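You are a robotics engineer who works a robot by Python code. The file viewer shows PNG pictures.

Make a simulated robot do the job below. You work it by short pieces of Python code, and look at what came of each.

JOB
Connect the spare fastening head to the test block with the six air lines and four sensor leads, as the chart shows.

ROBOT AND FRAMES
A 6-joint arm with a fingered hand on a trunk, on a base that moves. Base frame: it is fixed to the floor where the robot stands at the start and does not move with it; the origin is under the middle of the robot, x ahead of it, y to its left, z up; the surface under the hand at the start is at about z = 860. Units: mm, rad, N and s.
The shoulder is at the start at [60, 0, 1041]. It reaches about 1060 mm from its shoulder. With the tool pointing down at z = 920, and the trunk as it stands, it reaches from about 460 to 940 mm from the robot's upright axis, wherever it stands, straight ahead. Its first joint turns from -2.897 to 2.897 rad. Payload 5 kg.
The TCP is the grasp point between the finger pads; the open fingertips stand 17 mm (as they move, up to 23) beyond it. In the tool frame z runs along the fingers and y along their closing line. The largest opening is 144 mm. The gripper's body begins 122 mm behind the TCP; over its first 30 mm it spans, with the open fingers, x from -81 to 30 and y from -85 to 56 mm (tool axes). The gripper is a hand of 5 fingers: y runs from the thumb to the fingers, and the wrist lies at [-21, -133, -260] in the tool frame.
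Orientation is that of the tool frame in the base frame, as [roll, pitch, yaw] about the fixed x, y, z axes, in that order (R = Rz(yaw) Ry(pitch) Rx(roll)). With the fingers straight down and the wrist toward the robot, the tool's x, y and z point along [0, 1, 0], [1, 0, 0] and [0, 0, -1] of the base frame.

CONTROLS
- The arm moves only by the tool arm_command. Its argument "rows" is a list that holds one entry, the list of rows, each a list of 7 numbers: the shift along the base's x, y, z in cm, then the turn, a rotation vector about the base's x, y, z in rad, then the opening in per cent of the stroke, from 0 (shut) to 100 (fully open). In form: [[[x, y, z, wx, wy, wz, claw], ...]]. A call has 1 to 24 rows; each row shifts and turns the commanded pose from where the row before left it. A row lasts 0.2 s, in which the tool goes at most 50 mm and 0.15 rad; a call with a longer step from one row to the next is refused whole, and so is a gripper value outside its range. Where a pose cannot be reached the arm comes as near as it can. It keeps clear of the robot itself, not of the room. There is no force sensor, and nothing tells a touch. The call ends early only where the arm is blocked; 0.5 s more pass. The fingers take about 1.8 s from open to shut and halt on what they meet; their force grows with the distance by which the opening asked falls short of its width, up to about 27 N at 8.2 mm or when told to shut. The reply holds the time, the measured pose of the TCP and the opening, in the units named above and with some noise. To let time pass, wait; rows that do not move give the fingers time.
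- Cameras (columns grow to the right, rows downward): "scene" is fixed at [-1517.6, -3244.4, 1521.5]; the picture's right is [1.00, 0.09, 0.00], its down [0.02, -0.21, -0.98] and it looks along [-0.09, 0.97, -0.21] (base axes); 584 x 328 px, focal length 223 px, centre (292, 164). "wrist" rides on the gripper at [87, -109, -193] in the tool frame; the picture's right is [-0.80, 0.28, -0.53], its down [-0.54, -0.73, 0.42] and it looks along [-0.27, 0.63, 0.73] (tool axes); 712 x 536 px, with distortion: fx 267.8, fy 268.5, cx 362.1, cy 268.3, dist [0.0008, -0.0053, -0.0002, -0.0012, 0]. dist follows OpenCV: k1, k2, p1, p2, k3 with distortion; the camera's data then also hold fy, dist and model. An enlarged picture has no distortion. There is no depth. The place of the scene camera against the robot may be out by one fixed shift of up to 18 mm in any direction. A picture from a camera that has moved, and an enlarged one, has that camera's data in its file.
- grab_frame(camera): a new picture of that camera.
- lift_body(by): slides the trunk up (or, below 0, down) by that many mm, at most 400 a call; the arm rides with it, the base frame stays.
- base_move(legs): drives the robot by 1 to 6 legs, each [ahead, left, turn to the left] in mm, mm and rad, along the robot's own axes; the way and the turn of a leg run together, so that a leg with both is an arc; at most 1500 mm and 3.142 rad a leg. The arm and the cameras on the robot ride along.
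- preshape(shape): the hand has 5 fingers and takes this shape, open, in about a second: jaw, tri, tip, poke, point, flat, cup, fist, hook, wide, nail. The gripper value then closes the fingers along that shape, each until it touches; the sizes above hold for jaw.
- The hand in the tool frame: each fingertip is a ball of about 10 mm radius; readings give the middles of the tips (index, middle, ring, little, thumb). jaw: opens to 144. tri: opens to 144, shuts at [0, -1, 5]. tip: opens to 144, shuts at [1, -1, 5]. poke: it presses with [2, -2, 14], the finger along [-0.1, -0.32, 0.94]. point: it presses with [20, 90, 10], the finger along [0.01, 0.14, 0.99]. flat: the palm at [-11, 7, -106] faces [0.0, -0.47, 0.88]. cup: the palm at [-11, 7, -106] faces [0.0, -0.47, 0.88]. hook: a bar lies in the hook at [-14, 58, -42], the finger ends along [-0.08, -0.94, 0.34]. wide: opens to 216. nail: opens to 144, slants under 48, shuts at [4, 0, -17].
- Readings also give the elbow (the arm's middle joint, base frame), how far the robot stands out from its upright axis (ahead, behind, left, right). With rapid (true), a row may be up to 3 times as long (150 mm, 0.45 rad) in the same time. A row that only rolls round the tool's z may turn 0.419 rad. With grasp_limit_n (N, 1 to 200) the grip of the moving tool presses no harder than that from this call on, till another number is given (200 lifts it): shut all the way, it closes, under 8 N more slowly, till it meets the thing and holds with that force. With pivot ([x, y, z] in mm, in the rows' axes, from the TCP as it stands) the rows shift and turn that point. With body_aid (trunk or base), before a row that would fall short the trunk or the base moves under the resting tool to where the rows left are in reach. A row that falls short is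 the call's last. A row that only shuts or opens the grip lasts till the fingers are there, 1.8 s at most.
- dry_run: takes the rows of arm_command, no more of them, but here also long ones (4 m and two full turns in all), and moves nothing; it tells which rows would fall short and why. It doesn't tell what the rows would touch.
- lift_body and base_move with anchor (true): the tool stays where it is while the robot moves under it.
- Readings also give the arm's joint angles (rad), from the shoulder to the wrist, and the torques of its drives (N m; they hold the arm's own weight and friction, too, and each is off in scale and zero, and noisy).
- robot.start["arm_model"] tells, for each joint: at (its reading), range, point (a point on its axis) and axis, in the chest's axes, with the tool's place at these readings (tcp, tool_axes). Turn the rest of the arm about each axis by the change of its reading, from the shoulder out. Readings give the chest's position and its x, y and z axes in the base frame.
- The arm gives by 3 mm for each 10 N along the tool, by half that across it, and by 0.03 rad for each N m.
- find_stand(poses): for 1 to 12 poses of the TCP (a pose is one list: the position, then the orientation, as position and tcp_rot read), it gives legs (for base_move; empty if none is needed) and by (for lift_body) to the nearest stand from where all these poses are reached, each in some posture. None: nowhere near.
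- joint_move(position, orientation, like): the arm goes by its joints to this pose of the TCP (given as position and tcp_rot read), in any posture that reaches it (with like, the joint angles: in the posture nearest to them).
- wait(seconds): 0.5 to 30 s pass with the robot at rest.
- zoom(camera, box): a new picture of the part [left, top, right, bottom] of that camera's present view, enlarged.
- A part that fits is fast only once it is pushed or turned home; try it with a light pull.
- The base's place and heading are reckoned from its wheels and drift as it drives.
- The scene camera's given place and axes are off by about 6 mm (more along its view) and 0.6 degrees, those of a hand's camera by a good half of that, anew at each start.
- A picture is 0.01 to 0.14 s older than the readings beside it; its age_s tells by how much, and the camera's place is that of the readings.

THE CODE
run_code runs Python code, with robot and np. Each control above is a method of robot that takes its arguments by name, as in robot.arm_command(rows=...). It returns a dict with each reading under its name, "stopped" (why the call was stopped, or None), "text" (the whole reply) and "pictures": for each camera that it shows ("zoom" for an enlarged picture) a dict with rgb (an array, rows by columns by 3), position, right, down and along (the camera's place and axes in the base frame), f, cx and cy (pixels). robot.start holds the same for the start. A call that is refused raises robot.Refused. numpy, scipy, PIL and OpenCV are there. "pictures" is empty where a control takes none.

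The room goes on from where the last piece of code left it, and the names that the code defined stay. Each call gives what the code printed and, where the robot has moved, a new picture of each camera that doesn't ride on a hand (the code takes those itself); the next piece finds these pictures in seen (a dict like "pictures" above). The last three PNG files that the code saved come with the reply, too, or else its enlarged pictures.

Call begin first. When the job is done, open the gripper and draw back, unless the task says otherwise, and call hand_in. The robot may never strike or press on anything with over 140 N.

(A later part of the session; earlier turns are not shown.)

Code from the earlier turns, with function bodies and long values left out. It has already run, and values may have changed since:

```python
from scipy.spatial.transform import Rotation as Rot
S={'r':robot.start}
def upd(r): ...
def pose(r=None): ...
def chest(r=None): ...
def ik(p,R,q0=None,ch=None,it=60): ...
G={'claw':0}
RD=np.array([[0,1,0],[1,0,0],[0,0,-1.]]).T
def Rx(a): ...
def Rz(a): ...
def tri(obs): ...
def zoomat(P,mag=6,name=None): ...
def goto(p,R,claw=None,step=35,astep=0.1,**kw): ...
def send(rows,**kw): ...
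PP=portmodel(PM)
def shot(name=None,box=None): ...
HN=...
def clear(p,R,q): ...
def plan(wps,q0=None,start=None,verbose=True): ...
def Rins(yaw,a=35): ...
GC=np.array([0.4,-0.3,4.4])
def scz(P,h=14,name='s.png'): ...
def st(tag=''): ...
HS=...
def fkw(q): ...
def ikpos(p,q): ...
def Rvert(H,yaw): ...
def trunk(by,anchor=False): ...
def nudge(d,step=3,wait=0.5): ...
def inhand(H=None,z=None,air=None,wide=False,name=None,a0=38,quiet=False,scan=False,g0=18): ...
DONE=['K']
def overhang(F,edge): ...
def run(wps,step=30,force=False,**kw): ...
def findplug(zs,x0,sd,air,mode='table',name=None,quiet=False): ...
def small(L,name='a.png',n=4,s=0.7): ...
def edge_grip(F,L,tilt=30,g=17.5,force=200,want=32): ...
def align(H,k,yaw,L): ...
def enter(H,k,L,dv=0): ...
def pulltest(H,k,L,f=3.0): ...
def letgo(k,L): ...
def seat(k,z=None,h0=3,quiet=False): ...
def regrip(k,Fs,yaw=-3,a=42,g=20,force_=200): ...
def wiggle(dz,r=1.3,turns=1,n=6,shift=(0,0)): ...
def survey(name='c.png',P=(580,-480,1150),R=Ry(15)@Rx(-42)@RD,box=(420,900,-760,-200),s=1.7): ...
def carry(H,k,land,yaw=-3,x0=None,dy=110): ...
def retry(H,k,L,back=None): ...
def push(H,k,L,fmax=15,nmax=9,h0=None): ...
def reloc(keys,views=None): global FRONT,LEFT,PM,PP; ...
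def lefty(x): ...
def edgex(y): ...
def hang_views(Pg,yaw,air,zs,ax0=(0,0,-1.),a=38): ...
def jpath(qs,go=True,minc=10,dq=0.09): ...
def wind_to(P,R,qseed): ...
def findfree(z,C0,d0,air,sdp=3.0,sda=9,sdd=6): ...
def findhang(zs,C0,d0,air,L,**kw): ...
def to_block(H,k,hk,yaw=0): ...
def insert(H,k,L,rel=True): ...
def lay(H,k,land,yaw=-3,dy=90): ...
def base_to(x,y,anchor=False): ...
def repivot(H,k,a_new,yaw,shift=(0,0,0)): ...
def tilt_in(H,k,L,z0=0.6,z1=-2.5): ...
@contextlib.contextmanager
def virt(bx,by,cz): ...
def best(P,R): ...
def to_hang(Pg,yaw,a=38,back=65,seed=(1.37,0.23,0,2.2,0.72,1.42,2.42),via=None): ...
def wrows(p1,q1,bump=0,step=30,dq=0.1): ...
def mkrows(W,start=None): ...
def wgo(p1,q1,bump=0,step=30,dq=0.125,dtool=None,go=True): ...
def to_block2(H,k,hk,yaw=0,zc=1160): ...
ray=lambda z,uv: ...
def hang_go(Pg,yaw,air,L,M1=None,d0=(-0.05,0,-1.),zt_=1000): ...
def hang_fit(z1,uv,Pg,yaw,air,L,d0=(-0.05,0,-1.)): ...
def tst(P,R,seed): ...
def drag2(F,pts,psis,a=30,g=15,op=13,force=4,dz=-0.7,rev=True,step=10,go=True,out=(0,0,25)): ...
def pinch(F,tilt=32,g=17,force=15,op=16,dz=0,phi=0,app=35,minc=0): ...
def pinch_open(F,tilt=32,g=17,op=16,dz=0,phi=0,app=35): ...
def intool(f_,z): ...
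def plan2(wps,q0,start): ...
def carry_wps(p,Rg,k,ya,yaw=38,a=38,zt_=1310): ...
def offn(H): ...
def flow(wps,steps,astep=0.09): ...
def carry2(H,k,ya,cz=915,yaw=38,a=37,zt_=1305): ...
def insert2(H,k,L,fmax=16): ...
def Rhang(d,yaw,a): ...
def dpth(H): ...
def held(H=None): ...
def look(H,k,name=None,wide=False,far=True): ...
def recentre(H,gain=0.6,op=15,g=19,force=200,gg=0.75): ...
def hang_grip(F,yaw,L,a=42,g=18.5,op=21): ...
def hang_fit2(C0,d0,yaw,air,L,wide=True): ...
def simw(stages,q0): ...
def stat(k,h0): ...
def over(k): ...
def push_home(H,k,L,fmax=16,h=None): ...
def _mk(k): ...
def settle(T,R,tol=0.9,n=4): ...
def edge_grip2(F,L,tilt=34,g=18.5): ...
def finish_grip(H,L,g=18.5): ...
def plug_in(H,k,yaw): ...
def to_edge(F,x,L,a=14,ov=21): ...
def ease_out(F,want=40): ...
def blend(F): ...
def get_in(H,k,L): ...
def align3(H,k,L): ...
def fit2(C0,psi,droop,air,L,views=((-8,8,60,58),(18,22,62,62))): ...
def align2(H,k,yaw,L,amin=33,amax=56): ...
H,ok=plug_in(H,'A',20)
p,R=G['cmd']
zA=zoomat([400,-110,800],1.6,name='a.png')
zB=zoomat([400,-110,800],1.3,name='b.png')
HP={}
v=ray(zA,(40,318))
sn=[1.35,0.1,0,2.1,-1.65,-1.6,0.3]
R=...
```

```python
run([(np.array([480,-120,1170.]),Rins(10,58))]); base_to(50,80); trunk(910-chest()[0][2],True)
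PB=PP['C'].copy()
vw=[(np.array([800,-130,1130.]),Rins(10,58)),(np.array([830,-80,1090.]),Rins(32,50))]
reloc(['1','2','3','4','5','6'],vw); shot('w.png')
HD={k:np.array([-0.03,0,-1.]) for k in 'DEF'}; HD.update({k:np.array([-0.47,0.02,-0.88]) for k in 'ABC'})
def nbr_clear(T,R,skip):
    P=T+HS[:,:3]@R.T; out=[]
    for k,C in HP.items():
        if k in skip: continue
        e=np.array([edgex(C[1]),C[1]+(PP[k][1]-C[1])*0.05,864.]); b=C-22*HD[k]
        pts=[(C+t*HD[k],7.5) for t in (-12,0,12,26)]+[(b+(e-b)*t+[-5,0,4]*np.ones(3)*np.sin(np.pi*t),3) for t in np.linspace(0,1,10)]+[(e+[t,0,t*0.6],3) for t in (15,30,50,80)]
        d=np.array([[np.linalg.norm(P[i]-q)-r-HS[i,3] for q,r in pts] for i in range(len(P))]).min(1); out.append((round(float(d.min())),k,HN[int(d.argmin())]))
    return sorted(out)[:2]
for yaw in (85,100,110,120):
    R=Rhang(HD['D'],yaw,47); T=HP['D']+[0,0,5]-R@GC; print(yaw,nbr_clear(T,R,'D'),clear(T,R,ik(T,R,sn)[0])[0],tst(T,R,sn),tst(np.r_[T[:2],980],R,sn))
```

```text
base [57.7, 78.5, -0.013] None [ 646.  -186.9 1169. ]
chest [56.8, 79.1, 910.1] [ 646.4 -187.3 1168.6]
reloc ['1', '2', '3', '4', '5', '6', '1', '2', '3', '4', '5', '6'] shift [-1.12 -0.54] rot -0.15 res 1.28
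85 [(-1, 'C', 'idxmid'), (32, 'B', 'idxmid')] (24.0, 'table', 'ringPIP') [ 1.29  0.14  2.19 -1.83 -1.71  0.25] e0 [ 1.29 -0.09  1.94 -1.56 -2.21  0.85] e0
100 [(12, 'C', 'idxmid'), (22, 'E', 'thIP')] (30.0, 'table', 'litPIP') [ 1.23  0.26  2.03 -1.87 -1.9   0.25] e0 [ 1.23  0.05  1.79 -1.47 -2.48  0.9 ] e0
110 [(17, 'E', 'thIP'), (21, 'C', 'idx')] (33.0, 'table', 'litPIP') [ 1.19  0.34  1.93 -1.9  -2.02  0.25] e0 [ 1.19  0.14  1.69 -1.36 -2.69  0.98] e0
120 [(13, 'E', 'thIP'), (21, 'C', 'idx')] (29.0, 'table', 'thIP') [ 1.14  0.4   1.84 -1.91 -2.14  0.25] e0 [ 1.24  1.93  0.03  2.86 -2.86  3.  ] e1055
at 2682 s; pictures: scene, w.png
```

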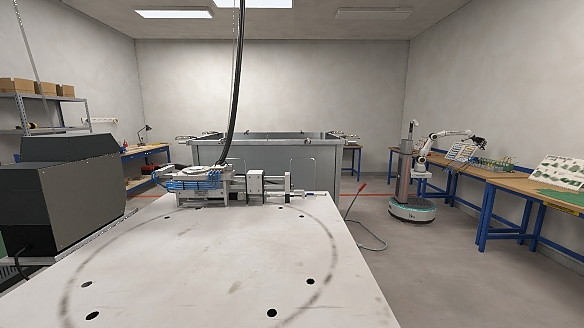

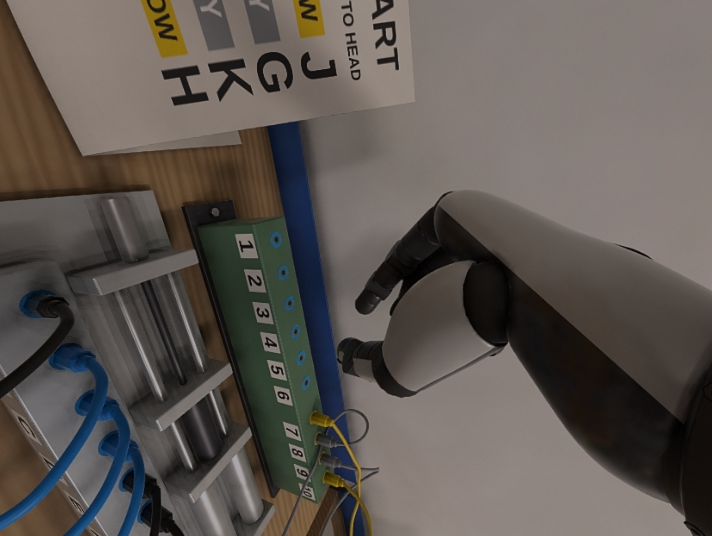

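```python
def cross_neg(an,r=720,z=1190):
    b=np.array(S['r']['robot x, y, heading'][:2]); u=np.array([np.cos(an),np.sin(an),0]); M=np.r_[b,z]+r*u; p=pose()[0]
    wgo(M+(p-M)*0.35,[0,0,0,0,-1.15,0.4,-0.15]); wgo(M,[0,0,0,0,-1.15,-0.55,-0.15])
def hang_go2(k,yaw,L):
    Pg=HP[k]; R=Rhang(HD[k],yaw-12,40); pre=Pg-60*R[:,2]-32*R[:,0]; R0=Rins(78,40); top=np.r_[pre[:2],985.]
    qn,e=ik(top,R0,sn); assert e<0.5,(qn,e); print('pre',nbr_clear(pre,R,''),clear(pre,R,ik(pre,R,sn)[0])[0]); assert nbr_clear(pre,R,'')[0][0]>3
    if S['r']['joint angles'][5]>0:
        b=np.array(S['r']['robot x, y, heading'][:2]); cross_neg(np.arctan2(*(Pg[:2]-b)[::-1])*0.55)
    wgo(top,qn,bump=45); goto(top,R0); run([(pre+[0,0,50],R),(pre,R)]); upd(robot.wait(seconds=0.7))
    Fh=hang_fit2(Pg,HD[k],yaw-12,True,L); HP[k]=Fh['C']; HD[k]=Fh['M'][:,2]; return Fh
L=[]
try: Fh=hang_go2('D',105,L)
finally:
    if L: small(L,n=2,s=1)
    shot('w.png')
```

```text
pre [(26, 'D', 'thumb'), (31, 'C', 'idx')] (67.0, 'table', 'thIP')
wgo 9 (134.0, 'chart', 'idxmcp') j2 -0.06
[ 0.15 -0.06  0.    1.72 -1.15  0.4  -0.14] [ 0.15 -0.06  0.    1.72 -1.15  0.4  -0.15] 
wgo 8 (219.0, 'block', 'idxmid') j2 -0.19
[ 0.52 -0.19  0.    1.95 -1.15 -0.55 -0.14] [ 0.52 -0.19  0.    1.95 -1.15 -0.55 -0.15] 
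wgo 14 (150.0, 'table', 'idxmid') j2 -0.43
Traceback (most recent call last):
  File "code233", line 12, in <module>
    try: Fh=hang_go2('D',105,L)
            ~~~~~~~~^^^^^^^^^^^
  File "code233", line 9, in hang_go2
    wgo(top,qn,bump=45); goto(top,R0); run([(pre+[0,0,50],R),(pre,R)]); upd(robot.wait(seconds=0.7))
    ~~~^^^^^^^^^^^^^^^^
  File "code130", line 4, in wgo
    assert mc[0]>10 and j2>-0.4
           ^^^^^^^^^^^^^^^^^^^^
AssertionError
at 2686 s; pictures: scene, w.png
```

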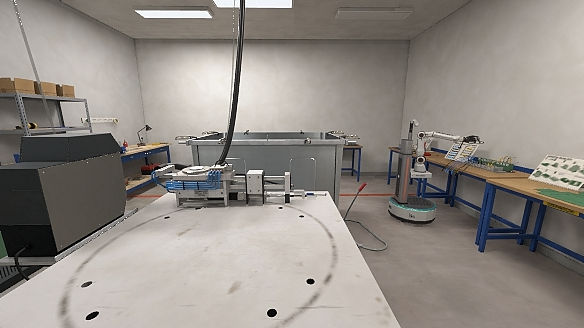

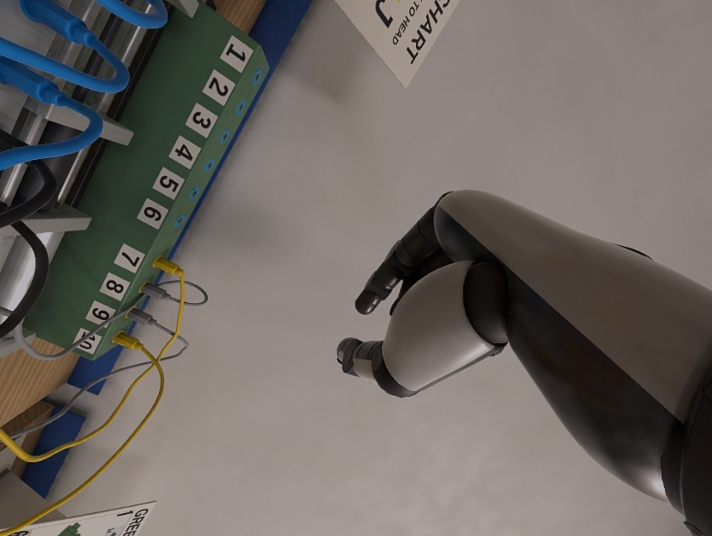

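```python
def wrows(p1,q1,bump=0,step=30,dq=0.1,ease=0.0):
    q0=np.array(S['r']['joint angles']); p0=fkw(q0)[0]; p1=np.array(p1,float); q1=np.array(q1)
    n=int(np.ceil(max(np.linalg.norm(p1-p0)/step,np.abs(q1-q0)[4:].max()/dq,1)*(1+abs(ease)*0.6))); q=q0.copy(); out=[]
    for i in range(1,n+1):
        s=i/n; sw=s+ease*s*(1-s); sp=s-ease*s*(1-s); q[4:]=q0[4:]+(q1-q0)[4:]*sw; q,e=ikpos(p0+(p1-p0)*sp+[0,0,bump*np.sin(np.pi*s)],q); out.append((*fkw(q),q.copy()))
    return out
def wgo(p1,q1,bump=0,step=30,dq=0.125,dtool=None,go=True,eases=(0,)):
    for ease in eases:
        W=wrows(p1,q1,bump,step,dq,ease); j2=min(w[2][1] for w in W)
        if j2>-0.36: break
    mc=min(clear(*w)[0] for w in W)
    print('wgo',len(W),mc,'ease',ease,'j2 %.2f'%j2,*([w[1]@dtool for w in W[::max(1,len(W)//3)]] if dtool is not None else []))
    assert mc[0]>10 and j2>-0.4
    if not go: return W
    r=send(mkrows(W)); G['cmd']=(W[-1][0],W[-1][1]) if not(r['stopped'] or 'out of reach' in r['text']) else None
    q=np.array(r['joint angles'])
    if G['cmd'] is None or np.abs(q-W[-1][2]).max()>0.15: print(q,W[-1][2],r['text']); raise RuntimeError('path')
def hang_go2(k,yaw,L):
    Pg=HP[k]; R=Rhang(HD[k],yaw-12,40); pre=Pg-60*R[:,2]-32*R[:,0]; R0=Rins(78,40); top=np.r_[pre[:2],985.]
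    qn,e=ik(top,R0,sn); assert e<0.5,(qn,e); print('pre',nbr_clear(pre,R,''),clear(pre,R,ik(pre,R,sn)[0])[0]); assert nbr_clear(pre,R,'')[0][0]>3
    if S['r']['joint angles'][5]>0:
        b=np.array(S['r']['robot x, y, heading'][:2]); cross_neg(np.arctan2(*(Pg[:2]-b)[::-1])*0.55)
    wgo(top,qn,bump=30,eases=(0,0.25,0.5,0.75)); goto(top,R0); run([(pre+[0,0,50],R),(pre,R)]); upd(robot.wait(seconds=0.7))
    Fh=hang_fit2(Pg,HD[k],yaw-12,True,L); HP[k]=Fh['C']; HD[k]=Fh['M'][:,2]; return Fh
L=[]
try: Fh=hang_go2('D',105,L)
finally:
    if L: small(L,n=2,s=1)
    shot('w.png')
```

```text
pre [(26, 'D', 'thumb'), (31, 'C', 'idx')] (67.0, 'table', 'thIP')
wgo 16 (150.0, 'table', 'idxmid') ease 0.25 j2 -0.31
first [ 400.09 -197.38  782.83] [-0.03 -0.02 -1.  ] 15.9
view [ 400.09 -197.38  782.83] [-0.03 -0.02 -1.  ] s 15.9
view [ 398.5  -195.58  782.82] [-0.03 -0.02 -1.  ] s 15.2
tri [ 392.74 -201.59  787.09] [0.07 0.07] size [ 396.88 -198.4   784.41] final [ 394.81 -200.    785.75] [-0.03 -0.02 -1.  ]
at 2695 s; pictures: scene, a.png, w.png
```

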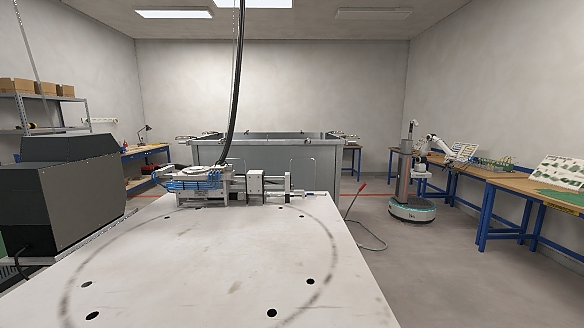

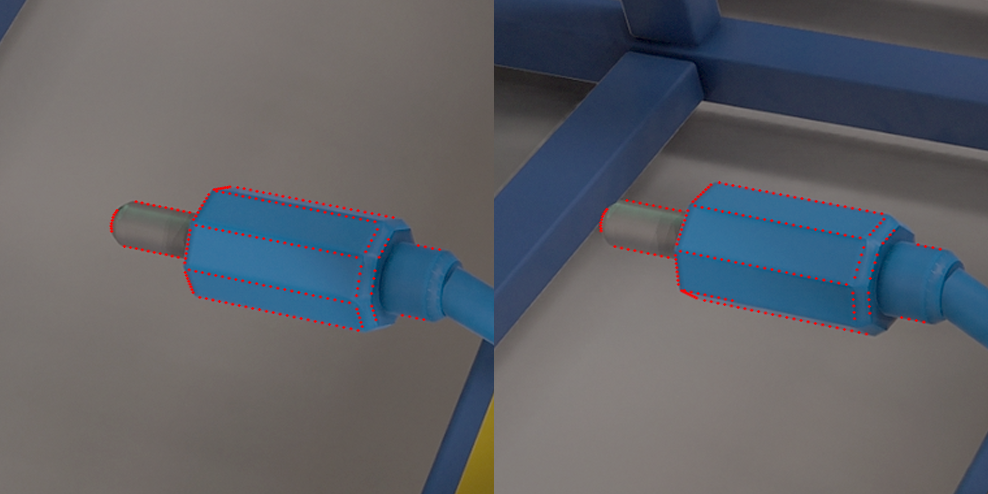

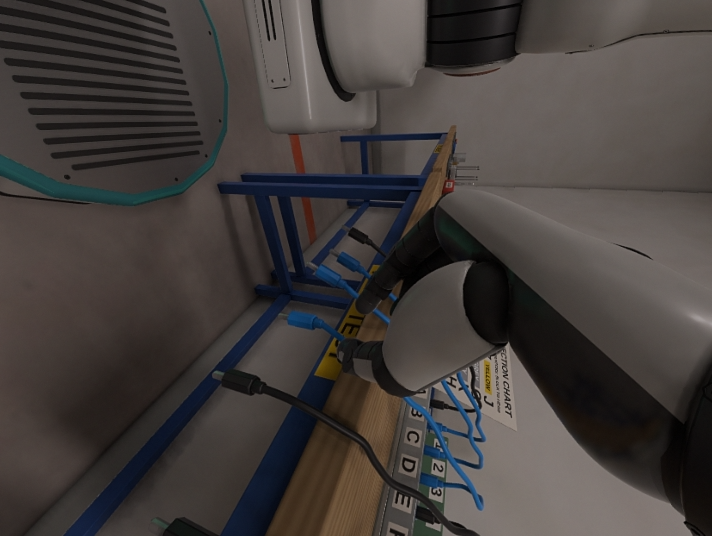

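```python
Fh['C']=np.array([395.8,-199.2,785.1]); Fh['O']=Fh['C']+14*Fh['M'][:,2]; DP=1.8
L=[]
try: H=hang_grip(Fh,105,L,a=48,g=18.5,op=18)
finally:
    if L: small(L,n=3,s=0.9)
p,R=pose(); print(np.array(S['r']['joint angles']),nbr_clear(p,R,'D'))
```

```text
an -19 (29.0, 'table', 'ringPIP')
settle 3 [ 0.42 -1.2  -0.62] cmd [ 0.17  0.46 -1.96]
shut [ 393.3 -200.1  792.6] 13.1 [ 1.1 13.2  4.9] [ -0.6 -18.6   5. ] [ -1.29 -16.76 -10.67   1.39  -0.94   0.32]
hand tip [21.94 -2.57 25.34] tilt 49.6 skew -2.0 grip -15.4 off [ 2.54  0.75 -2.13] pri [ 1.25 -0.72  1.78] 140 / 200 49:13.5 49:13.4 49:13.4
   dp 3.3
settle 2 [-0.02  0.1   0.26] cmd [-0.33 -0.2  -1.99]
shut [ 392.6 -199.9  795.2] 10.8 [ 2.  13.5  6.5] [  0.5 -16.7   4.9] [ -1.19 -16.61 -10.51   1.36  -0.91   0.32]
hand tip [23.74 -2.5  27.26] tilt 47.8 skew -2.5 grip -16.9 off [ 1.6   0.05 -1.45] pri [ 0.08 -0.02  0.89] 142 / 216 48:12.9 48:12.8 48:12.8
   dp 2.2
full [ 392.5 -199.9  795.2] 10.1 [ 1.1 13.1  5.3] [  0.6 -15.6   2.4] [ -1.31 -16.54 -10.74   1.42  -0.91   0.33]
hand tip [23.33 -2.58 27.54] tilt 48.6 skew -3.7 grip -18.5 off [ 0.9   0.39 -0.76] pri [ 0.65 -0.17  0.18] 126 / 216 48:12.4 48:12.3 49:12.3
   dp 1.2
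[ 1.25  0.18  0.    2.12 -1.87 -1.79  0.26] [(9, 'C', 'midPIP'), (29, 'E', 'thIP')]
at 2712 s; pictures: scene, a.png
```

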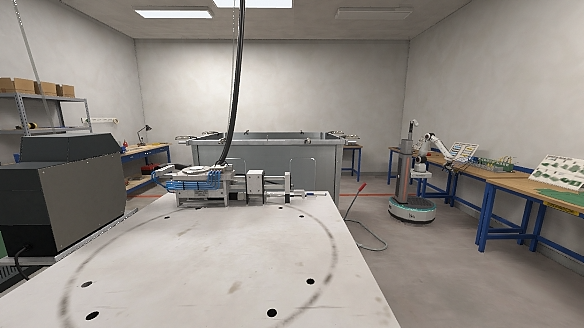

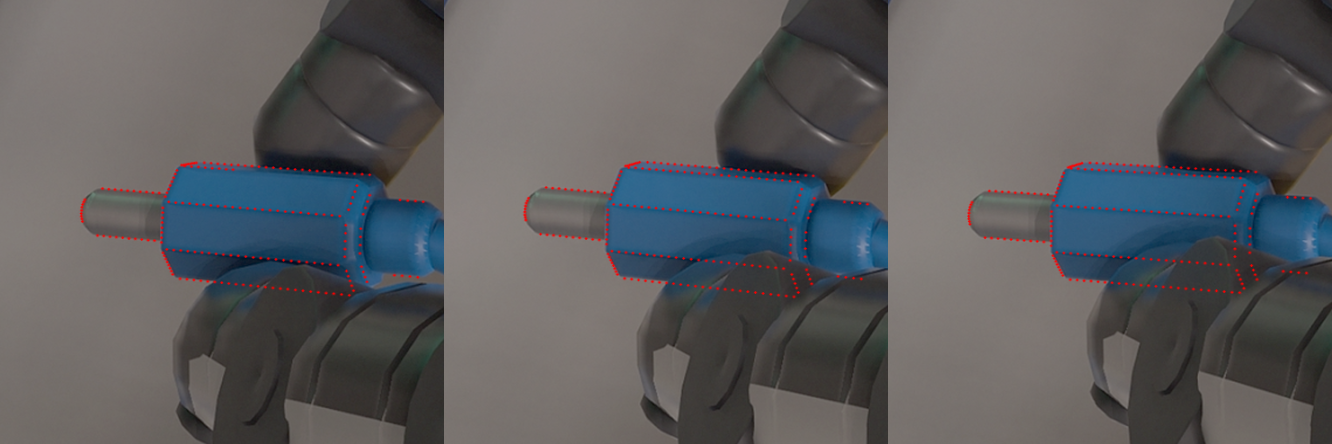

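```python
def to_block3(H,k,hk,yaw=0,a=None,zc=1160,sim=False):
    p,R=G['cmd']; a=a or H['tilt']-5; Ri=Rins(yaw,a); Ph=PP[hk]; P=PP[k]; dt=H['M'][:,2]
    R1=Rins(82,H['tilt']); W1=[(p+[-10,0,70],R),(np.r_[p[0]+5,p[1],985],R1)]
    M1=np.array([Ph[0]-15,min(Ph[1],P[1])-25,zc-10]); M2=np.array([Ph[0]+45,(Ph[1]+P[1])/2-10,zc+5]); C=P+[-55,5,165]
    qt,e=ik(C,Ri,[0,0.4,0,1.2,-1.0,0.9,-0.3]); assert e<0.5 and qt[5]>0,(qt,e)
    ok,q1=plan(W1,verbose=False); assert ok
    ok,_=plan([(P+[-12,0,100],Ri),(P+[0,0,72],Ri),(P+[0,0,24],Ri)],q0=qt,start=(C,Ri),verbose=sim); assert ok
    stages=[(M1,(-1.15,-0.5,-0.15),25,(0,-0.25,-0.5,-0.75)),(M2,(-1.15,0.35,-0.15),0,(0,)),(C,qt[4:],0,(0,))]
    old=S['r']; q=q1; Ws=[]
    try:
        for P_,w,bump,eases in stages:
            S['r']=dict(old); S['r']['joint angles']=list(q); W=wgo(P_,np.r_[0,0,0,0,w],bump=bump,dtool=dt,go=False,eases=eases); q=W[-1][2]; Ws+=W
    finally: S['r']=old
    if sim: return
    flow(W1,[18,24]); held()
    r=send(mkrows(Ws)); G['cmd']=(Ws[-1][0],Ws[-1][1]) if not(r['stopped'] or 'out of reach' in r['text']) else None
    if G['cmd'] is None or np.abs(np.array(r['joint angles'])-q).max()>0.15: print(r['text']); raise RuntimeError('path')
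    held(); flow([(P+[-12,0,100],Ri),(P+[0,0,72],Ri)],[20,14]); upd(robot.wait(seconds=0.5)); held()
def peek(H,c):
    H=inhand(H,wide=True); print('dp %.1f'%dpth(H)); small([H['im']],n=1,s=1); shot('w.png'); scz(np.array(c,float),h=17,name='s.png'); return H
to_block3(H,'6','D',yaw=8); H=peek(H,[760,-230,1000])
```

```text
wgo 14 (151.0, 'table', 'idxmid') ease 0 j2 -0.34 [ 0.08 -0.11 -0.99] [ 0.33 -0.29 -0.9 ] [ 0.43 -0.41 -0.8 ] [ 0.41 -0.51 -0.76]
wgo 7 (210.0, 'table', 'cam') ease 0 j2 -0.16 [ 0.36 -0.51 -0.78] [ 0.31 -0.47 -0.83] [ 0.26 -0.42 -0.87] [ 0.21 -0.35 -0.91]
wgo 6 (172.0, 'block', 'idxmid') ease 0 j2 0.05 [ 0.16 -0.33 -0.93] [ 0.06 -0.26 -0.96] [-0.02 -0.16 -0.99]
time_s: 2719.9
position: [735.2, -218.6, 1159.5]
tcp_rot: [2.772, 1.261, 1.727]
width: 9.7
shape: tip
fingertips: [[1.1, 13.1, 5.3], [-12.3, -2.5, -83.4], [-35.8, -6.1, -92.1], [-52.2, -7.7, -99.4], [0.6, -15.6, 2.4]]
joint angles: [0.375, -0.124, 0.0, 1.859, -1.257, -0.014, -0.044]
joint torques: [-1.36, -17.76, 0.72, -18.39, 0.04, -0.9, 0.43]
elbow: [109.0, 80.1, 1267.6]
out of reach, approached as far as the arm can: row 19 (row 19: the arm can't take that pose from this posture; short by 12.0 mm and 0.07 rad)
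joints allow a turn about the tool's z of: [0.0, 0.0]
trunk travel left (down, up): [-318.0, 272.0]
robot x, y, heading: [57.7, 78.5, -0.013]
stands out: [713.0, 319.0, 319.0, 319.0]
chest position: [56.1, 79.0, 912.3]
chest axes: [[0.9999, -0.014, -0.0006], [0.014, 0.9999, 0.0], [0.0006, 0.0, 1.0]]
Traceback (most recent call last):
  File "code236", line 21, in <module>
    to_block3(H,'6','D',yaw=8); H=peek(H,[760,-230,1000])
    ~~~~~~~~~^^^^^^^^^^^^^^^^^
  File "code236", line 17, in to_block3
    if G['cmd'] is None or np.abs(np.array(r['joint angles'])-q).max()>0.15: print(r['text']); raise RuntimeError('path')
                                                                                               ^^^^^^^^^^^^^^^^^^^^^^^^^^
RuntimeError: path
at 2720 s; pictures: scene
```

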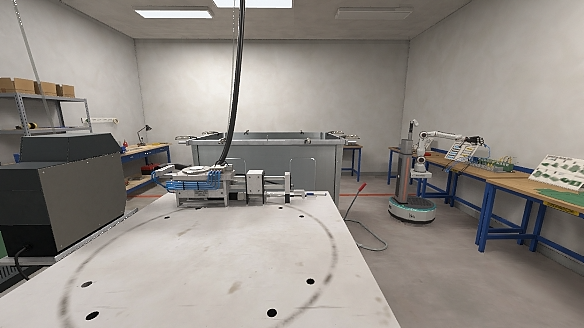

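```python
def cross(q6,P=None):
    for i in range(4):
        q=np.array(S['r']['joint angles'])
        if (q[5]-q6)*np.sign(q6)>-0.12: return
        try: wgo(pose()[0] if P is None else P,[0,0,0,0,q[4],q6,q[6]],dq=0.125-0.013*i); return
        except RuntimeError as e: print('retry crossing')
    raise RuntimeError('crossing')
def last_leg(H,k,yaw,a):
    Ri=Rins(yaw,a); P=PP[k]; C=P+[-55,5,165]; qt,e=ik(C,Ri,[0,0.4,0,1.2,-1.0,0.9,-0.3]); assert e<0.5 and qt[5]>0,(qt,e)
    wgo(C,qt); held(); flow([(P+[-12,0,100],Ri),(P+[0,0,72],Ri)],[20,14]); upd(robot.wait(seconds=0.5)); held()
cross(0.35,pose()[0]+[15,0,3]); held(); last_leg(H,'6',8,42); H=peek(H,[760,-230,1000])
```

```text
wgo 3 (225.0, 'block', 'idxmid') ease 0 j2 -0.10
wgo 6 (171.0, 'block', 'idxmid') ease 0 j2 0.04
hand tip [23.02 -2.98 27.48] tilt 48.5 skew -4.4 grip -18.3 off [ 0.71  0.35 -0.6 ] pri [ 0.58 -0.43 -0.01] 133 / 216 48:9.1 49:9.0 48:9.0
dp 0.9
at 2726 s; pictures: scene, a.png, w.png, s.png
```

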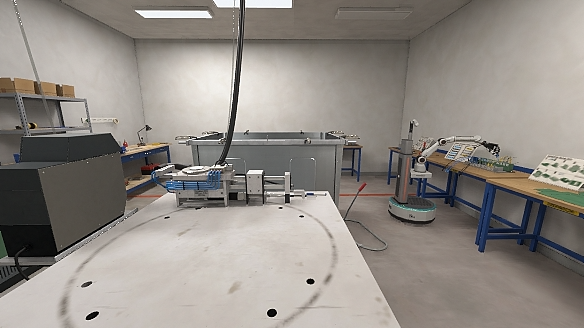

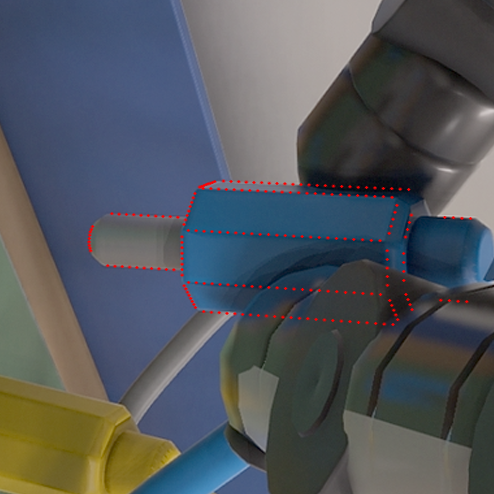

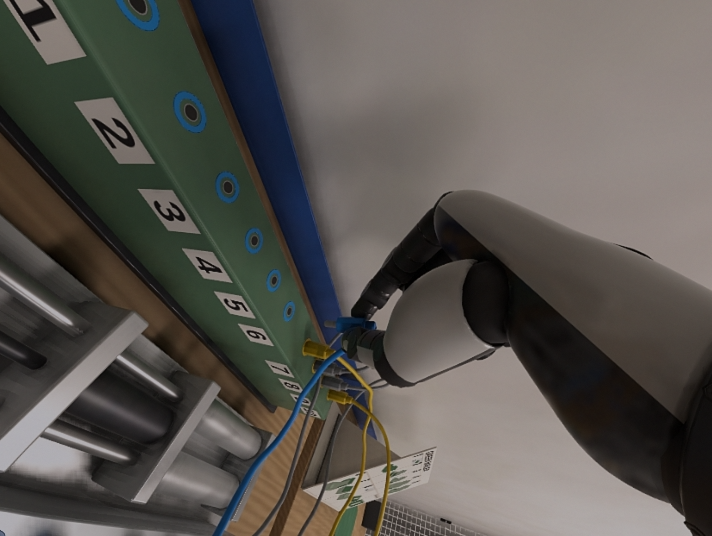

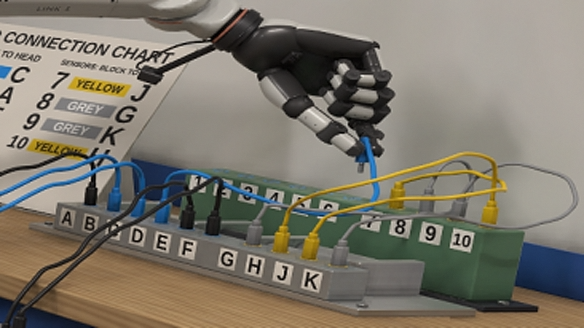

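```python
import inspect
print(st())
```

```text
 [ 907.2 -223.1 1031.6] 9.7 [ 1.1 13.1  5.3] [  0.6 -15.6   2.4] [ -1.22 -32.01 -18.03  -1.08  -2.35   0.32]
None
at 2726 s; pictures: none, as the robot has not moved
```

```python
H,ok=plug_in(H,'6',8); print(ok,DONE)
```

```text
[(27.0, 'block', 'thIP'), (56.0, 'head', 'thIP')]
hand tip [22.87 -2.87 27.74] tilt 48.7 skew -4.4 grip -18.3 off [ 0.62  0.46 -0.5 ] pri [ 0.77 -0.42 -0.1 ] 140 / 216 49:7.7 47:7.4 47:7.4
rings [('6', np.float64(0.99)), ('5', np.float64(0.97))] dx [-0.53  0.16 -0.81] [-0.07 -0.03 -0.02] res 0.5813688830907683
tip-port [ 0.64 -1.16  8.31] depth 1.30 lat -0.23 lean [-0.04 -0.24]
   dp 0.8 s 7.7
hand tip [22.95 -3.1  27.44] tilt 48.9 skew -4.5 grip -18.2 off [ 0.88  0.27 -0.74] pri [ 0.45 -0.46 -0.32] 113 / 216 49:8.4 49:8.3 48:8.2
rings [('6', np.float64(0.89)), ('5', np.float64(0.99))] dx [-0.18  1.02 -0.27] [-0.13 -0.03 -0.  ] res 0.2795368864013858
tip-port [0.24 0.02 3.22] depth 0.13 lat 0.20 lean [-0.04 -0.55]
   dp 1.1 s 8.4
free [ 905.9 -221.4  999.2] 9.7 [ 1.1 13.1  5.3] [  0.6 -15.6   2.4] [ -1.25 -32.21 -18.31  -0.76  -2.43   0.29]
in [ 908.  -222.4  993.5] 9.7 [ 1.1 13.1  5.3] [  0.6 -15.6   2.4] [ -0.66 -30.51 -17.35  -0.75  -2.18   0.3 ]
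F [-0.81  1.04  1.92]
hand tip [24.39 -4.15 25.34] tilt 45.7 skew -5.6 grip -17.8 off [ 1.29 -0.17 -1.29] pri [-0.29 -0.97  0.  ] 122 / 216 46:7.1 46:7.0 45:6.8
rings [('6', np.float64(0.89)), ('5', np.float64(0.97))] dx [ 0.07 -0.41 -0.15] [0.01 0.01 0.01] res 0.33349379676680746
tip-port [-1.92  2.12 -2.47] depth -2.86 lat -0.16 lean [-1.65  2.56]
   dp 1.8 s 7.1
entered True
gap 9.8 top [0.   0.02] over [-1.22  0.3 ] s 7.4 F [1.23 0.36 3.99] z 990.7
gap 7.0 top [0.56 0.15] over [ 0.28 -0.3 ] s 6.9 F [1.84 0.41 4.26] z 988.0
gap 5.6 top [0.62 0.11] over [-0.11 -0.5 ] s 6.6 F [1.29 0.86 7.62] z 986.0
gap 4.6 top [0.33 0.28] over [0.48 0.35] s 6.6 F [ 2.82  0.31 10.25] z 985.5
gap 1.6 top [-1.11 -0.65] over [-0.66 -0.94] s 5.8 F [3.31 1.23 8.24] z 982.1
gap -1.1 top [ 0.93 -0.81] over [-0.87 -0.83] s 5.4 F [ 2.94  0.6  11.33] z 980.6
gap -0.8 top [ 0.32 -1.51] over [-0.77 -0.84] s 5.2 F [ 0.56  0.53 13.78] z 980.4
pull 981.1:4.1 983.0:1.2 983.2:-0.4 983.0:-3.9
seat 6 gap -0.8 xy [ 0.13 -0.13] lean [3.31 2.3 ] s 10.0
home True
True ['K', 'J', 'H', '10', 'G', '9', '8', '7', 'F', 'E', 'D', 'C', 'B', 'A', '6']
at 2755 s; pictures: scene, a.png
```

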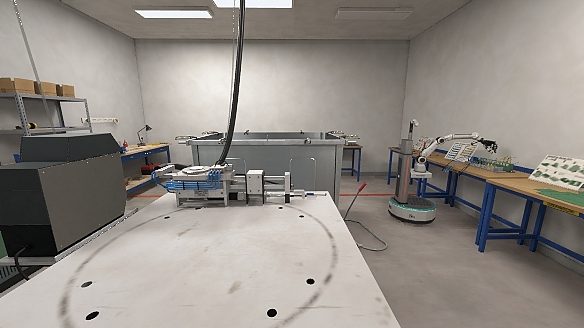

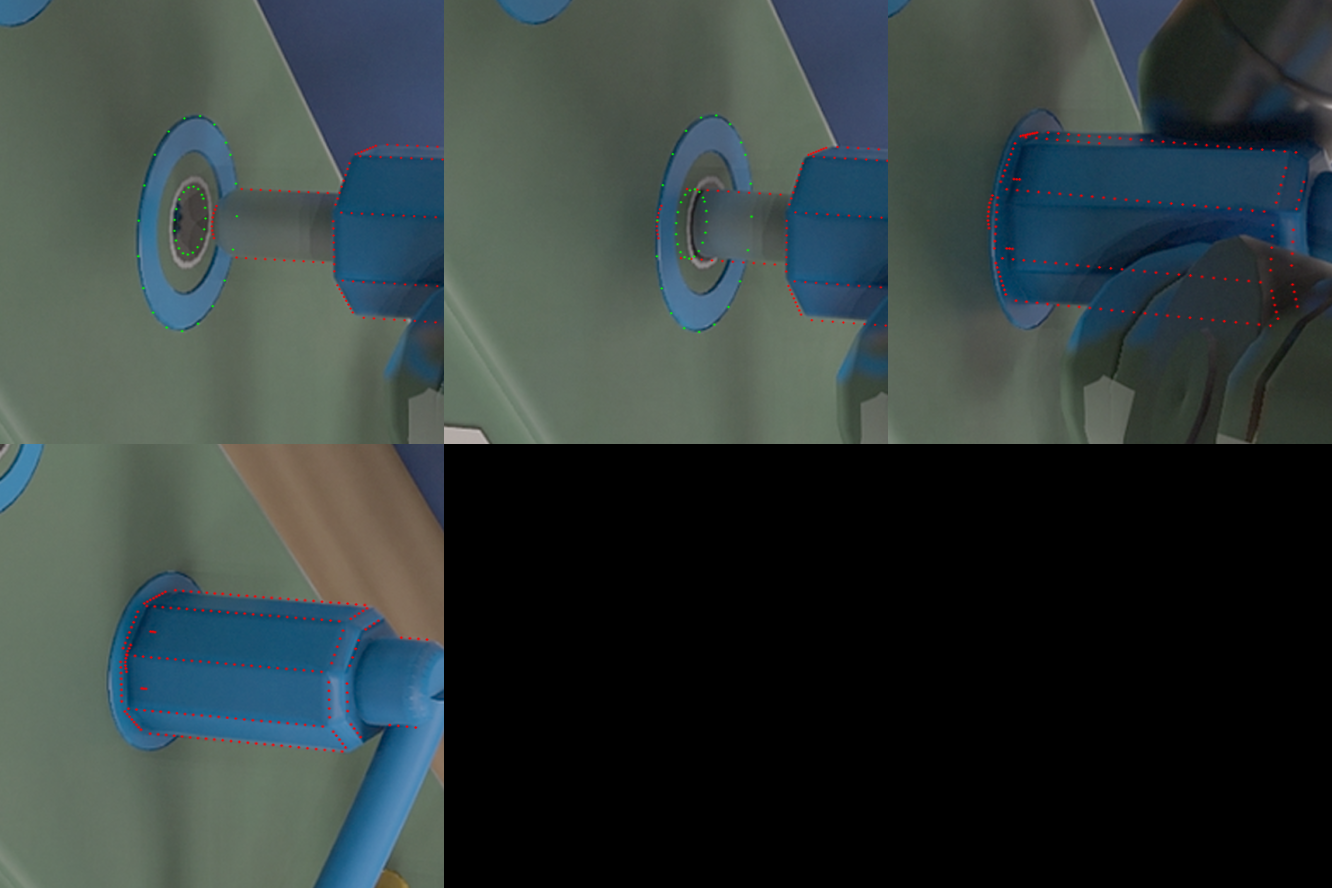

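```python
p,R=G['cmd']; print(p, st())
HP.pop('D',None)
run([(p+[-40,30,110],R)]); upd(robot.wait(seconds=0.5))
shot('w.png'); scz(np.array([700,-230,950.]),h=22,name='s.png')
print({k:np.round(v,1) for k,v in PP.items()})
print({k:np.round(v,1) for k,v in HP.items()},{k:np.round(v,2) for k,v in HD.items()})
```

```text
[ 896.4 -175.7 1063.4] 27.7 [ 0.6 23.3  6.7] [ -0.5 -24.5   3.5] [ -1.22 -30.91 -17.35  -1.01  -2.57   0.39]
[ 896.41 -175.23 1063.51] None
{'A': array([707. , -26.6, 910.3]), 'B': array([710.1, -68.5, 910.3]), 'C': array([ 713.1, -110.4,  910.3]), 'D': array([ 716.2, -152.3,  910.3]), 'E': array([ 719.3, -194.1,  910.3]), 'F': array([ 722.4, -236. ,  910.3]), 'G': array([ 727. , -299.9,  910.3]), 'H': array([ 730.1, -341.7,  910.3]), 'J': array([ 733.2, -383.6,  910.3]), 'K': array([ 736.3, -425.5,  910.3]), '1': array([891.4, -13.1, 960.3]), '2': array([894.5, -54.9, 960.3]), '3': array([897.6, -96.8, 960.3]), '4': array([ 900.7, -138.7,  960.3]), '5': array([ 903.8, -180.6,  960.3]), '6': array([ 906.9, -222.5,  960.3]), '7': array([ 911.6, -286.3,  960.3]), '8': array([ 914.7, -328.2,  960.3]), '9': array([ 917.7, -370.1,  960.3]), '10': array([ 920.8, -411.9,  960.3])}
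{'B': array([ 379.4, -104.3,  791.8]), 'C': array([ 376.6, -144.4,  789.3]), 'E': array([ 404.1, -272.6,  764.8]), 'F': array([ 409.2, -350.5,  811.5]), 'A': array([371. , -39.1, 795. ])} {'D': array([-0.03, -0.02, -1.  ]), 'E': array([-0.03,  0.  , -1.  ]), 'F': array([-0.03,  0.  , -1.  ]), 'A': array([-0.47,  0.02, -0.88]), 'B': array([-0.47,  0.02, -0.88]), 'C': array([-0.47,  0.02, -0.88])}
at 2757 s; pictures: scene, w.png, s.png
```

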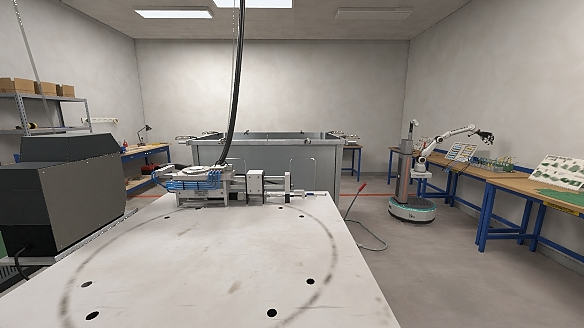

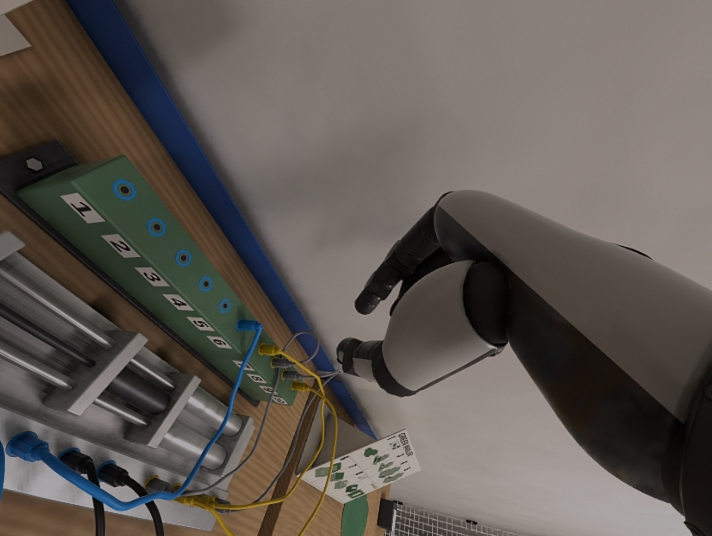

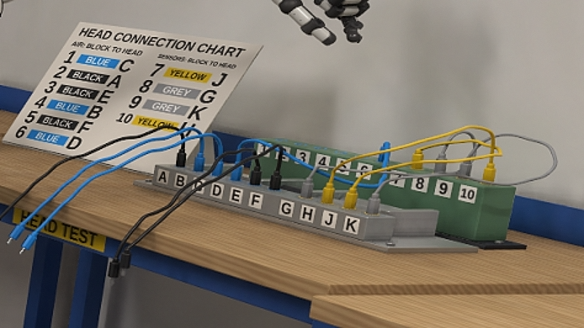

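```python
scz(np.array([730,-230,950.]),h=11,name='s.png')
z=robot.zoom(camera='wrist',box=[0,356,270,536]); 
from PIL import Image
Image.fromarray(list(z['pictures'].values())[0]['rgb']).save('w.png')
for yaw in (80,90,100,110,120):
    for a in (42,48):
        R=Rhang(HD['F'],yaw,a); T=HP['F']+(14-18.5)*HD['F']-R@GC; q,e=ik(T,R,sn)
        print(yaw,a,nbr_clear(T,R,'F'),clear(T,R,q)[0],np.round(q,2),round(e,1))
```

```text
80 42 [(30, 'E', 'idxmid'), (140, 'C', 'idxmid')] (32.0, 'table', 'ringPIP') [ 1.37  0.41  0.    1.77 -1.69 -1.87  0.37] 0.0
80 48 [(29, 'E', 'midPIP'), (142, 'C', 'idxmid')] (27.0, 'table', 'ringPIP') [ 1.34  0.41  0.    1.73 -1.76 -1.87  0.49] 0.0
90 42 [(38, 'E', 'midPIP'), (146, 'C', 'idxmid')] (38.0, 'table', 'ringPIP') [ 1.35  0.51  0.    1.63 -1.68 -2.06  0.42] 0.0
90 48 [(35, 'E', 'midPIP'), (146, 'C', 'midPIP')] (32.0, 'table', 'ringPIP') [ 1.31  0.5   0.    1.6  -1.75 -2.04  0.52] 0.0
100 42 [(45, 'E', 'idx'), (152, 'C', 'midPIP')] (40.0, 'table', 'thIP') [ 1.32  0.6   0.    1.49 -1.65 -2.25  0.48] 0.0
100 48 [(43, 'E', 'midPIP'), (151, 'C', 'midPIP')] (37.0, 'table', 'thIP') [ 1.28  0.58  0.    1.47 -1.72 -2.23  0.56] 0.0
110 42 [(46, 'E', 'idx'), (159, 'C', 'midPIP')] (33.0, 'table', 'thIP') [ 1.28  0.69  0.    1.35 -1.58 -2.47  0.57] 0.0
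110 48 [(46, 'E', 'idx'), (157, 'C', 'midPIP')] (30.0, 'table', 'thIP') [ 1.25  0.66  0.    1.34 -1.66 -2.43  0.62] 0.0
120 42 [(48, 'E', 'idx'), (167, 'C', 'midPIP')] (25.0, 'table', 'thIP') [ 1.24  0.77  0.    1.21 -1.43 -2.75  0.72] 0.0
120 48 [(48, 'E', 'idx'), (164, 'C', 'midPIP')] (23.0, 'table', 'thIP') [ 1.21  0.74  0.    1.21 -1.56 -2.67  0.72] 0.0
at 2757 s; pictures: s.png, w.png
```

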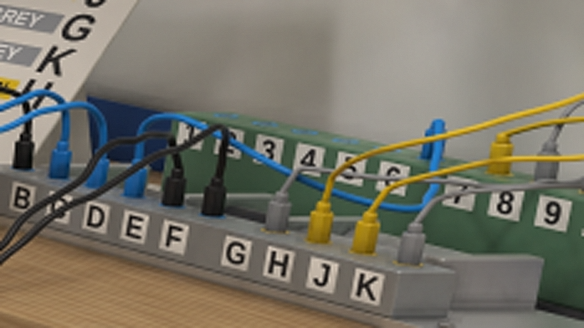

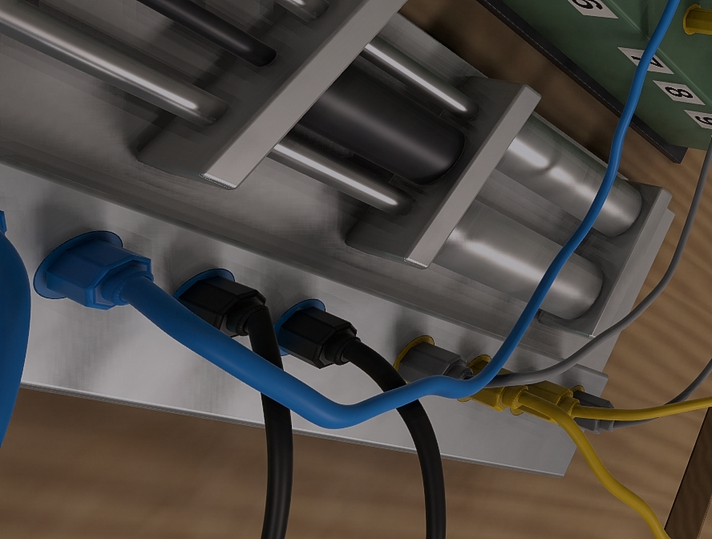

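```python
L=[]; Fh=hang_go2('F',104,L); small(L,n=2,s=1); shot('w.png')
```

```text
pre [(30, 'F', 'idx'), (63, 'E', 'idx')] (72.0, 'table', 'thIP')
wgo 7 (209.0, 'chart', 'idxmcp') ease 0 j2 -0.02
wgo 8 (230.0, 'table', 'cam') ease 0 j2 -0.18
wgo 14 (150.0, 'table', 'idxmid') ease 0 j2 -0.24
first [ 414.15 -350.65  804.73] [-0.04 -0.02 -1.  ] 17.5
view [ 414.15 -350.65  804.73] [-0.04 -0.02 -1.  ] s 17.5
view [ 410.76 -349.86  806.05] [-0.02 -0.02 -1.  ] s 18.3
tri [ 405.55 -355.16  809.85] [0.06 0.06] size [ 409.92 -352.08  807.04] final [ 407.74 -353.62  808.44] [-0.03 -0.02 -1.  ]
at 2770 s; pictures: scene, a.png, w.png
```

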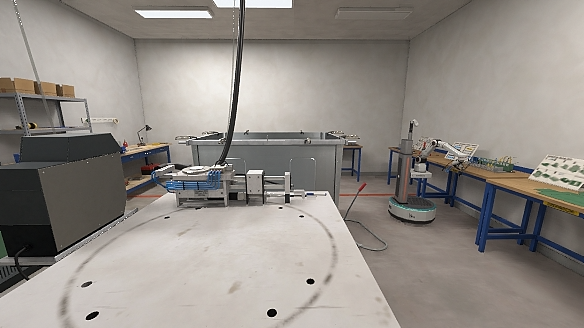

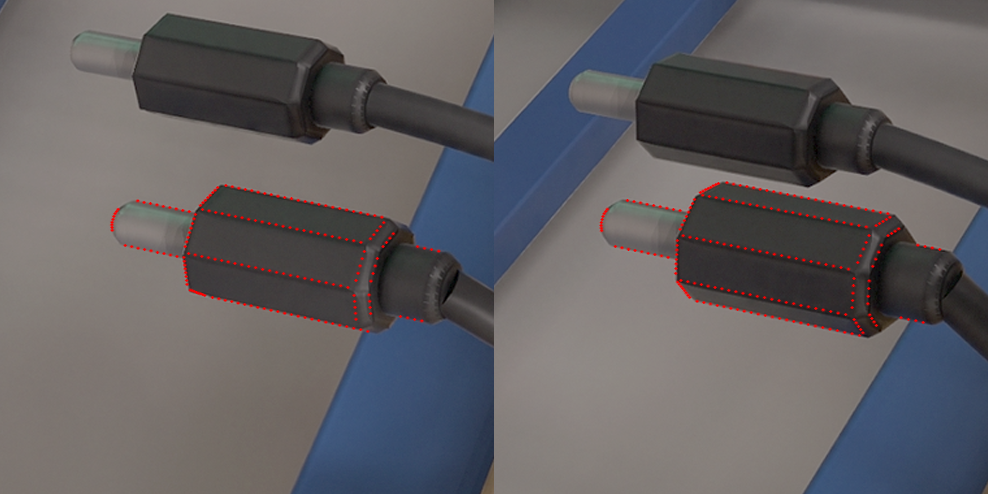

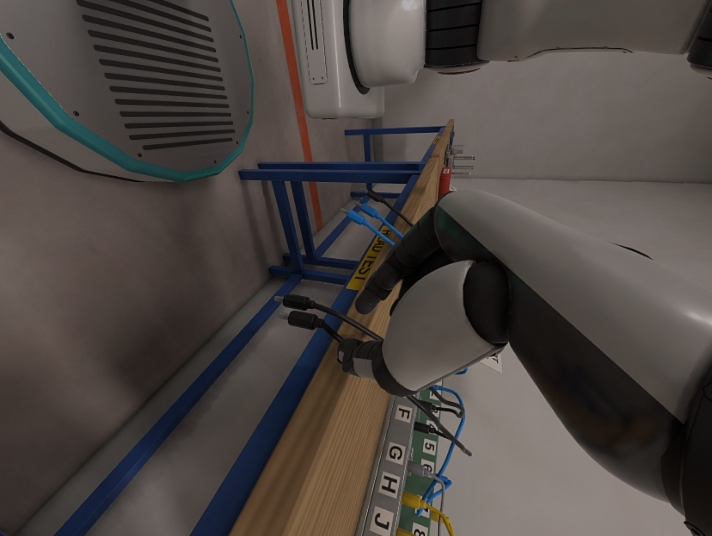

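```python
L=[]
try: H=hang_grip(Fh,104,L,a=48,g=18.5,op=18)
finally:
    small(L,n=3,s=0.9); shot('w.png')
```

```text
an 9 (30.0, 'table', 'thIP')
settle 3 [-0.46  0.63  0.12] cmd [-0.04  0.83 -0.58]
shut [ 404.4 -353.8  816.7] 10.5 [ 2.  12.6  5.2] [ -0.5 -17.6   4.7] [ -1.38 -27.85 -12.1    1.1   -0.16   0.32]
hand tip [21.15 -2.31 28.59] tilt 52.2 skew -1.3 grip -17.0 off [ 1.28  0.48 -0.98] pri [ 0.8   0.25 -0.3 ] 131 / 223 52:11.9 52:11.8 52:11.8
   dp 1.6
full [ 404.4 -353.8  816.7] 9.6 [ 0.9 12.3  5.3] [  0.6 -16.1   4. ] [ -1.32 -27.76 -12.08   1.12  -0.15   0.33]
hand tip [20.87 -2.4  28.69] tilt 52.2 skew -2.2 grip -17.1 off [ 0.92  0.3  -0.7 ] pri [ 0.49 -0.57 -0.96] 140 / 223 52:10.8 52:10.8 52:10.7
   dp 1.2
at 2780 s; pictures: scene, a.png, w.png
```

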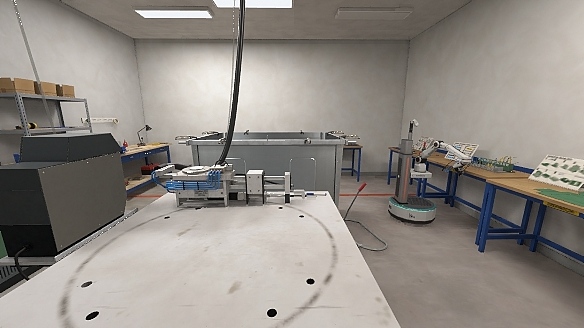

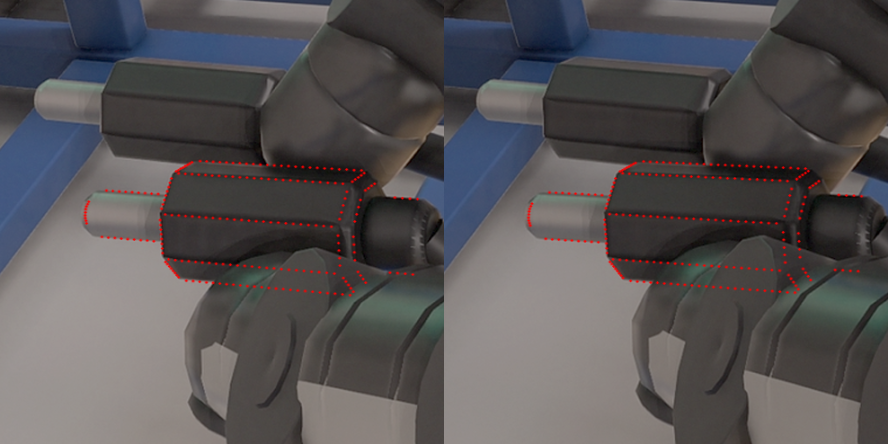

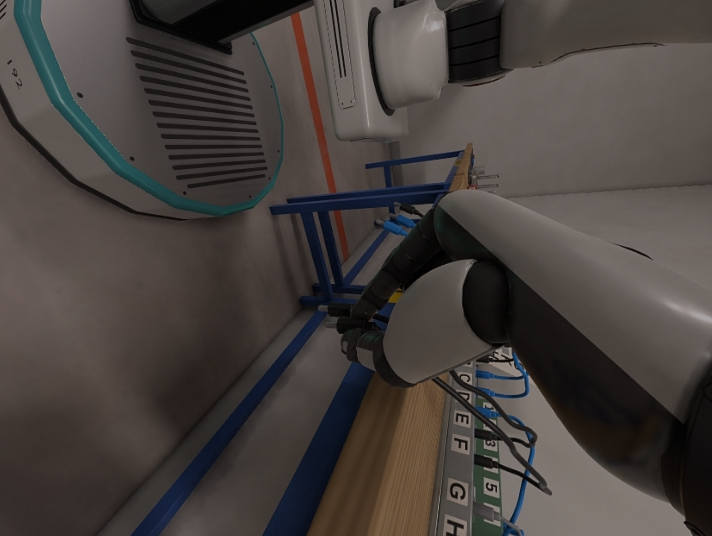

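```python
def carry5(H,k,hk,yaw):
    a=H['tilt']-5
    to_block3(H,k,hk,yaw=yaw,sim=True)
    try: to_block3(H,k,hk,yaw=yaw)
    except RuntimeError as e:
        print('ERR',e,np.round(S['r']['joint angles'],2))
        if str(e)!='path' or abs(S['r']['joint angles'][5])>0.3: raise
        held(); cross(0.35,pose()[0]+[15,0,3]); held(); last_leg(H,k,yaw,a)
carry5(H,'5','F',8)
H=peek(H,[760,-230,1000])
```

```text
wp [ 891.78 -180.59 1060.31] q [ 0.17  0.59  0.    0.87 -0.71  0.97 -0.68] err 0.0 jump 0.04 |j6| 0.97 lim 0.84 (107.0, 'block', 'thIP')
wp [ 903.78 -180.59 1032.31] q [ 0.17  0.62  0.    0.89 -0.72  0.91 -0.63] err 0.0 jump 0.05 |j6| 0.91 lim 0.86 (78.0, 'block', 'thIP')
wp [ 903.78 -180.59  984.31] q [ 0.17  0.61  0.    1.04 -0.75  0.78 -0.5 ] err 0.0 jump 0.14 |j6| 0.78 lim 1.00 (31.0, 'block', 'thIP')
wgo 15 (151.0, 'table', 'thIP') ease 0 j2 -0.18 [ 0.09 -0.05 -1.  ] [ 0.4  -0.23 -0.89] [ 0.49 -0.43 -0.76]
wgo 7 (210.0, 'head', 'idxmid') ease 0 j2 -0.13 [ 0.41 -0.54 -0.74] [ 0.35 -0.51 -0.79] [ 0.29 -0.46 -0.84] [ 0.24 -0.41 -0.88]
wgo 6 (173.0, 'block', 'idxmid') ease 0 j2 0.08 [ 0.19 -0.38 -0.91] [ 0.09 -0.29 -0.95] [ 0.01 -0.16 -0.99]
wgo 15 (151.0, 'table', 'thIP') ease 0 j2 -0.18 [ 0.09 -0.05 -1.  ] [ 0.4  -0.23 -0.89] [ 0.49 -0.43 -0.76]
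wgo 7 (210.0, 'head', 'idxmid') ease 0 j2 -0.13 [ 0.41 -0.54 -0.74] [ 0.35 -0.51 -0.79] [ 0.29 -0.46 -0.84] [ 0.24 -0.41 -0.88]
wgo 6 (173.0, 'block', 'idxmid') ease 0 j2 0.08 [ 0.19 -0.38 -0.91] [ 0.09 -0.29 -0.95] [ 0.01 -0.16 -0.99]
hand tip [21.57 -4.6  27.42] tilt 50.5 skew -5.7 grip -16.2 off [ 0.89  0.2  -0.71] pri [ 0.34 -0.78 -0.53] 112 / 225 51:10.3 51:10.3 50:10.1
dp 1.1
at 2792 s; pictures: scene, a.png, w.png, s.png
```

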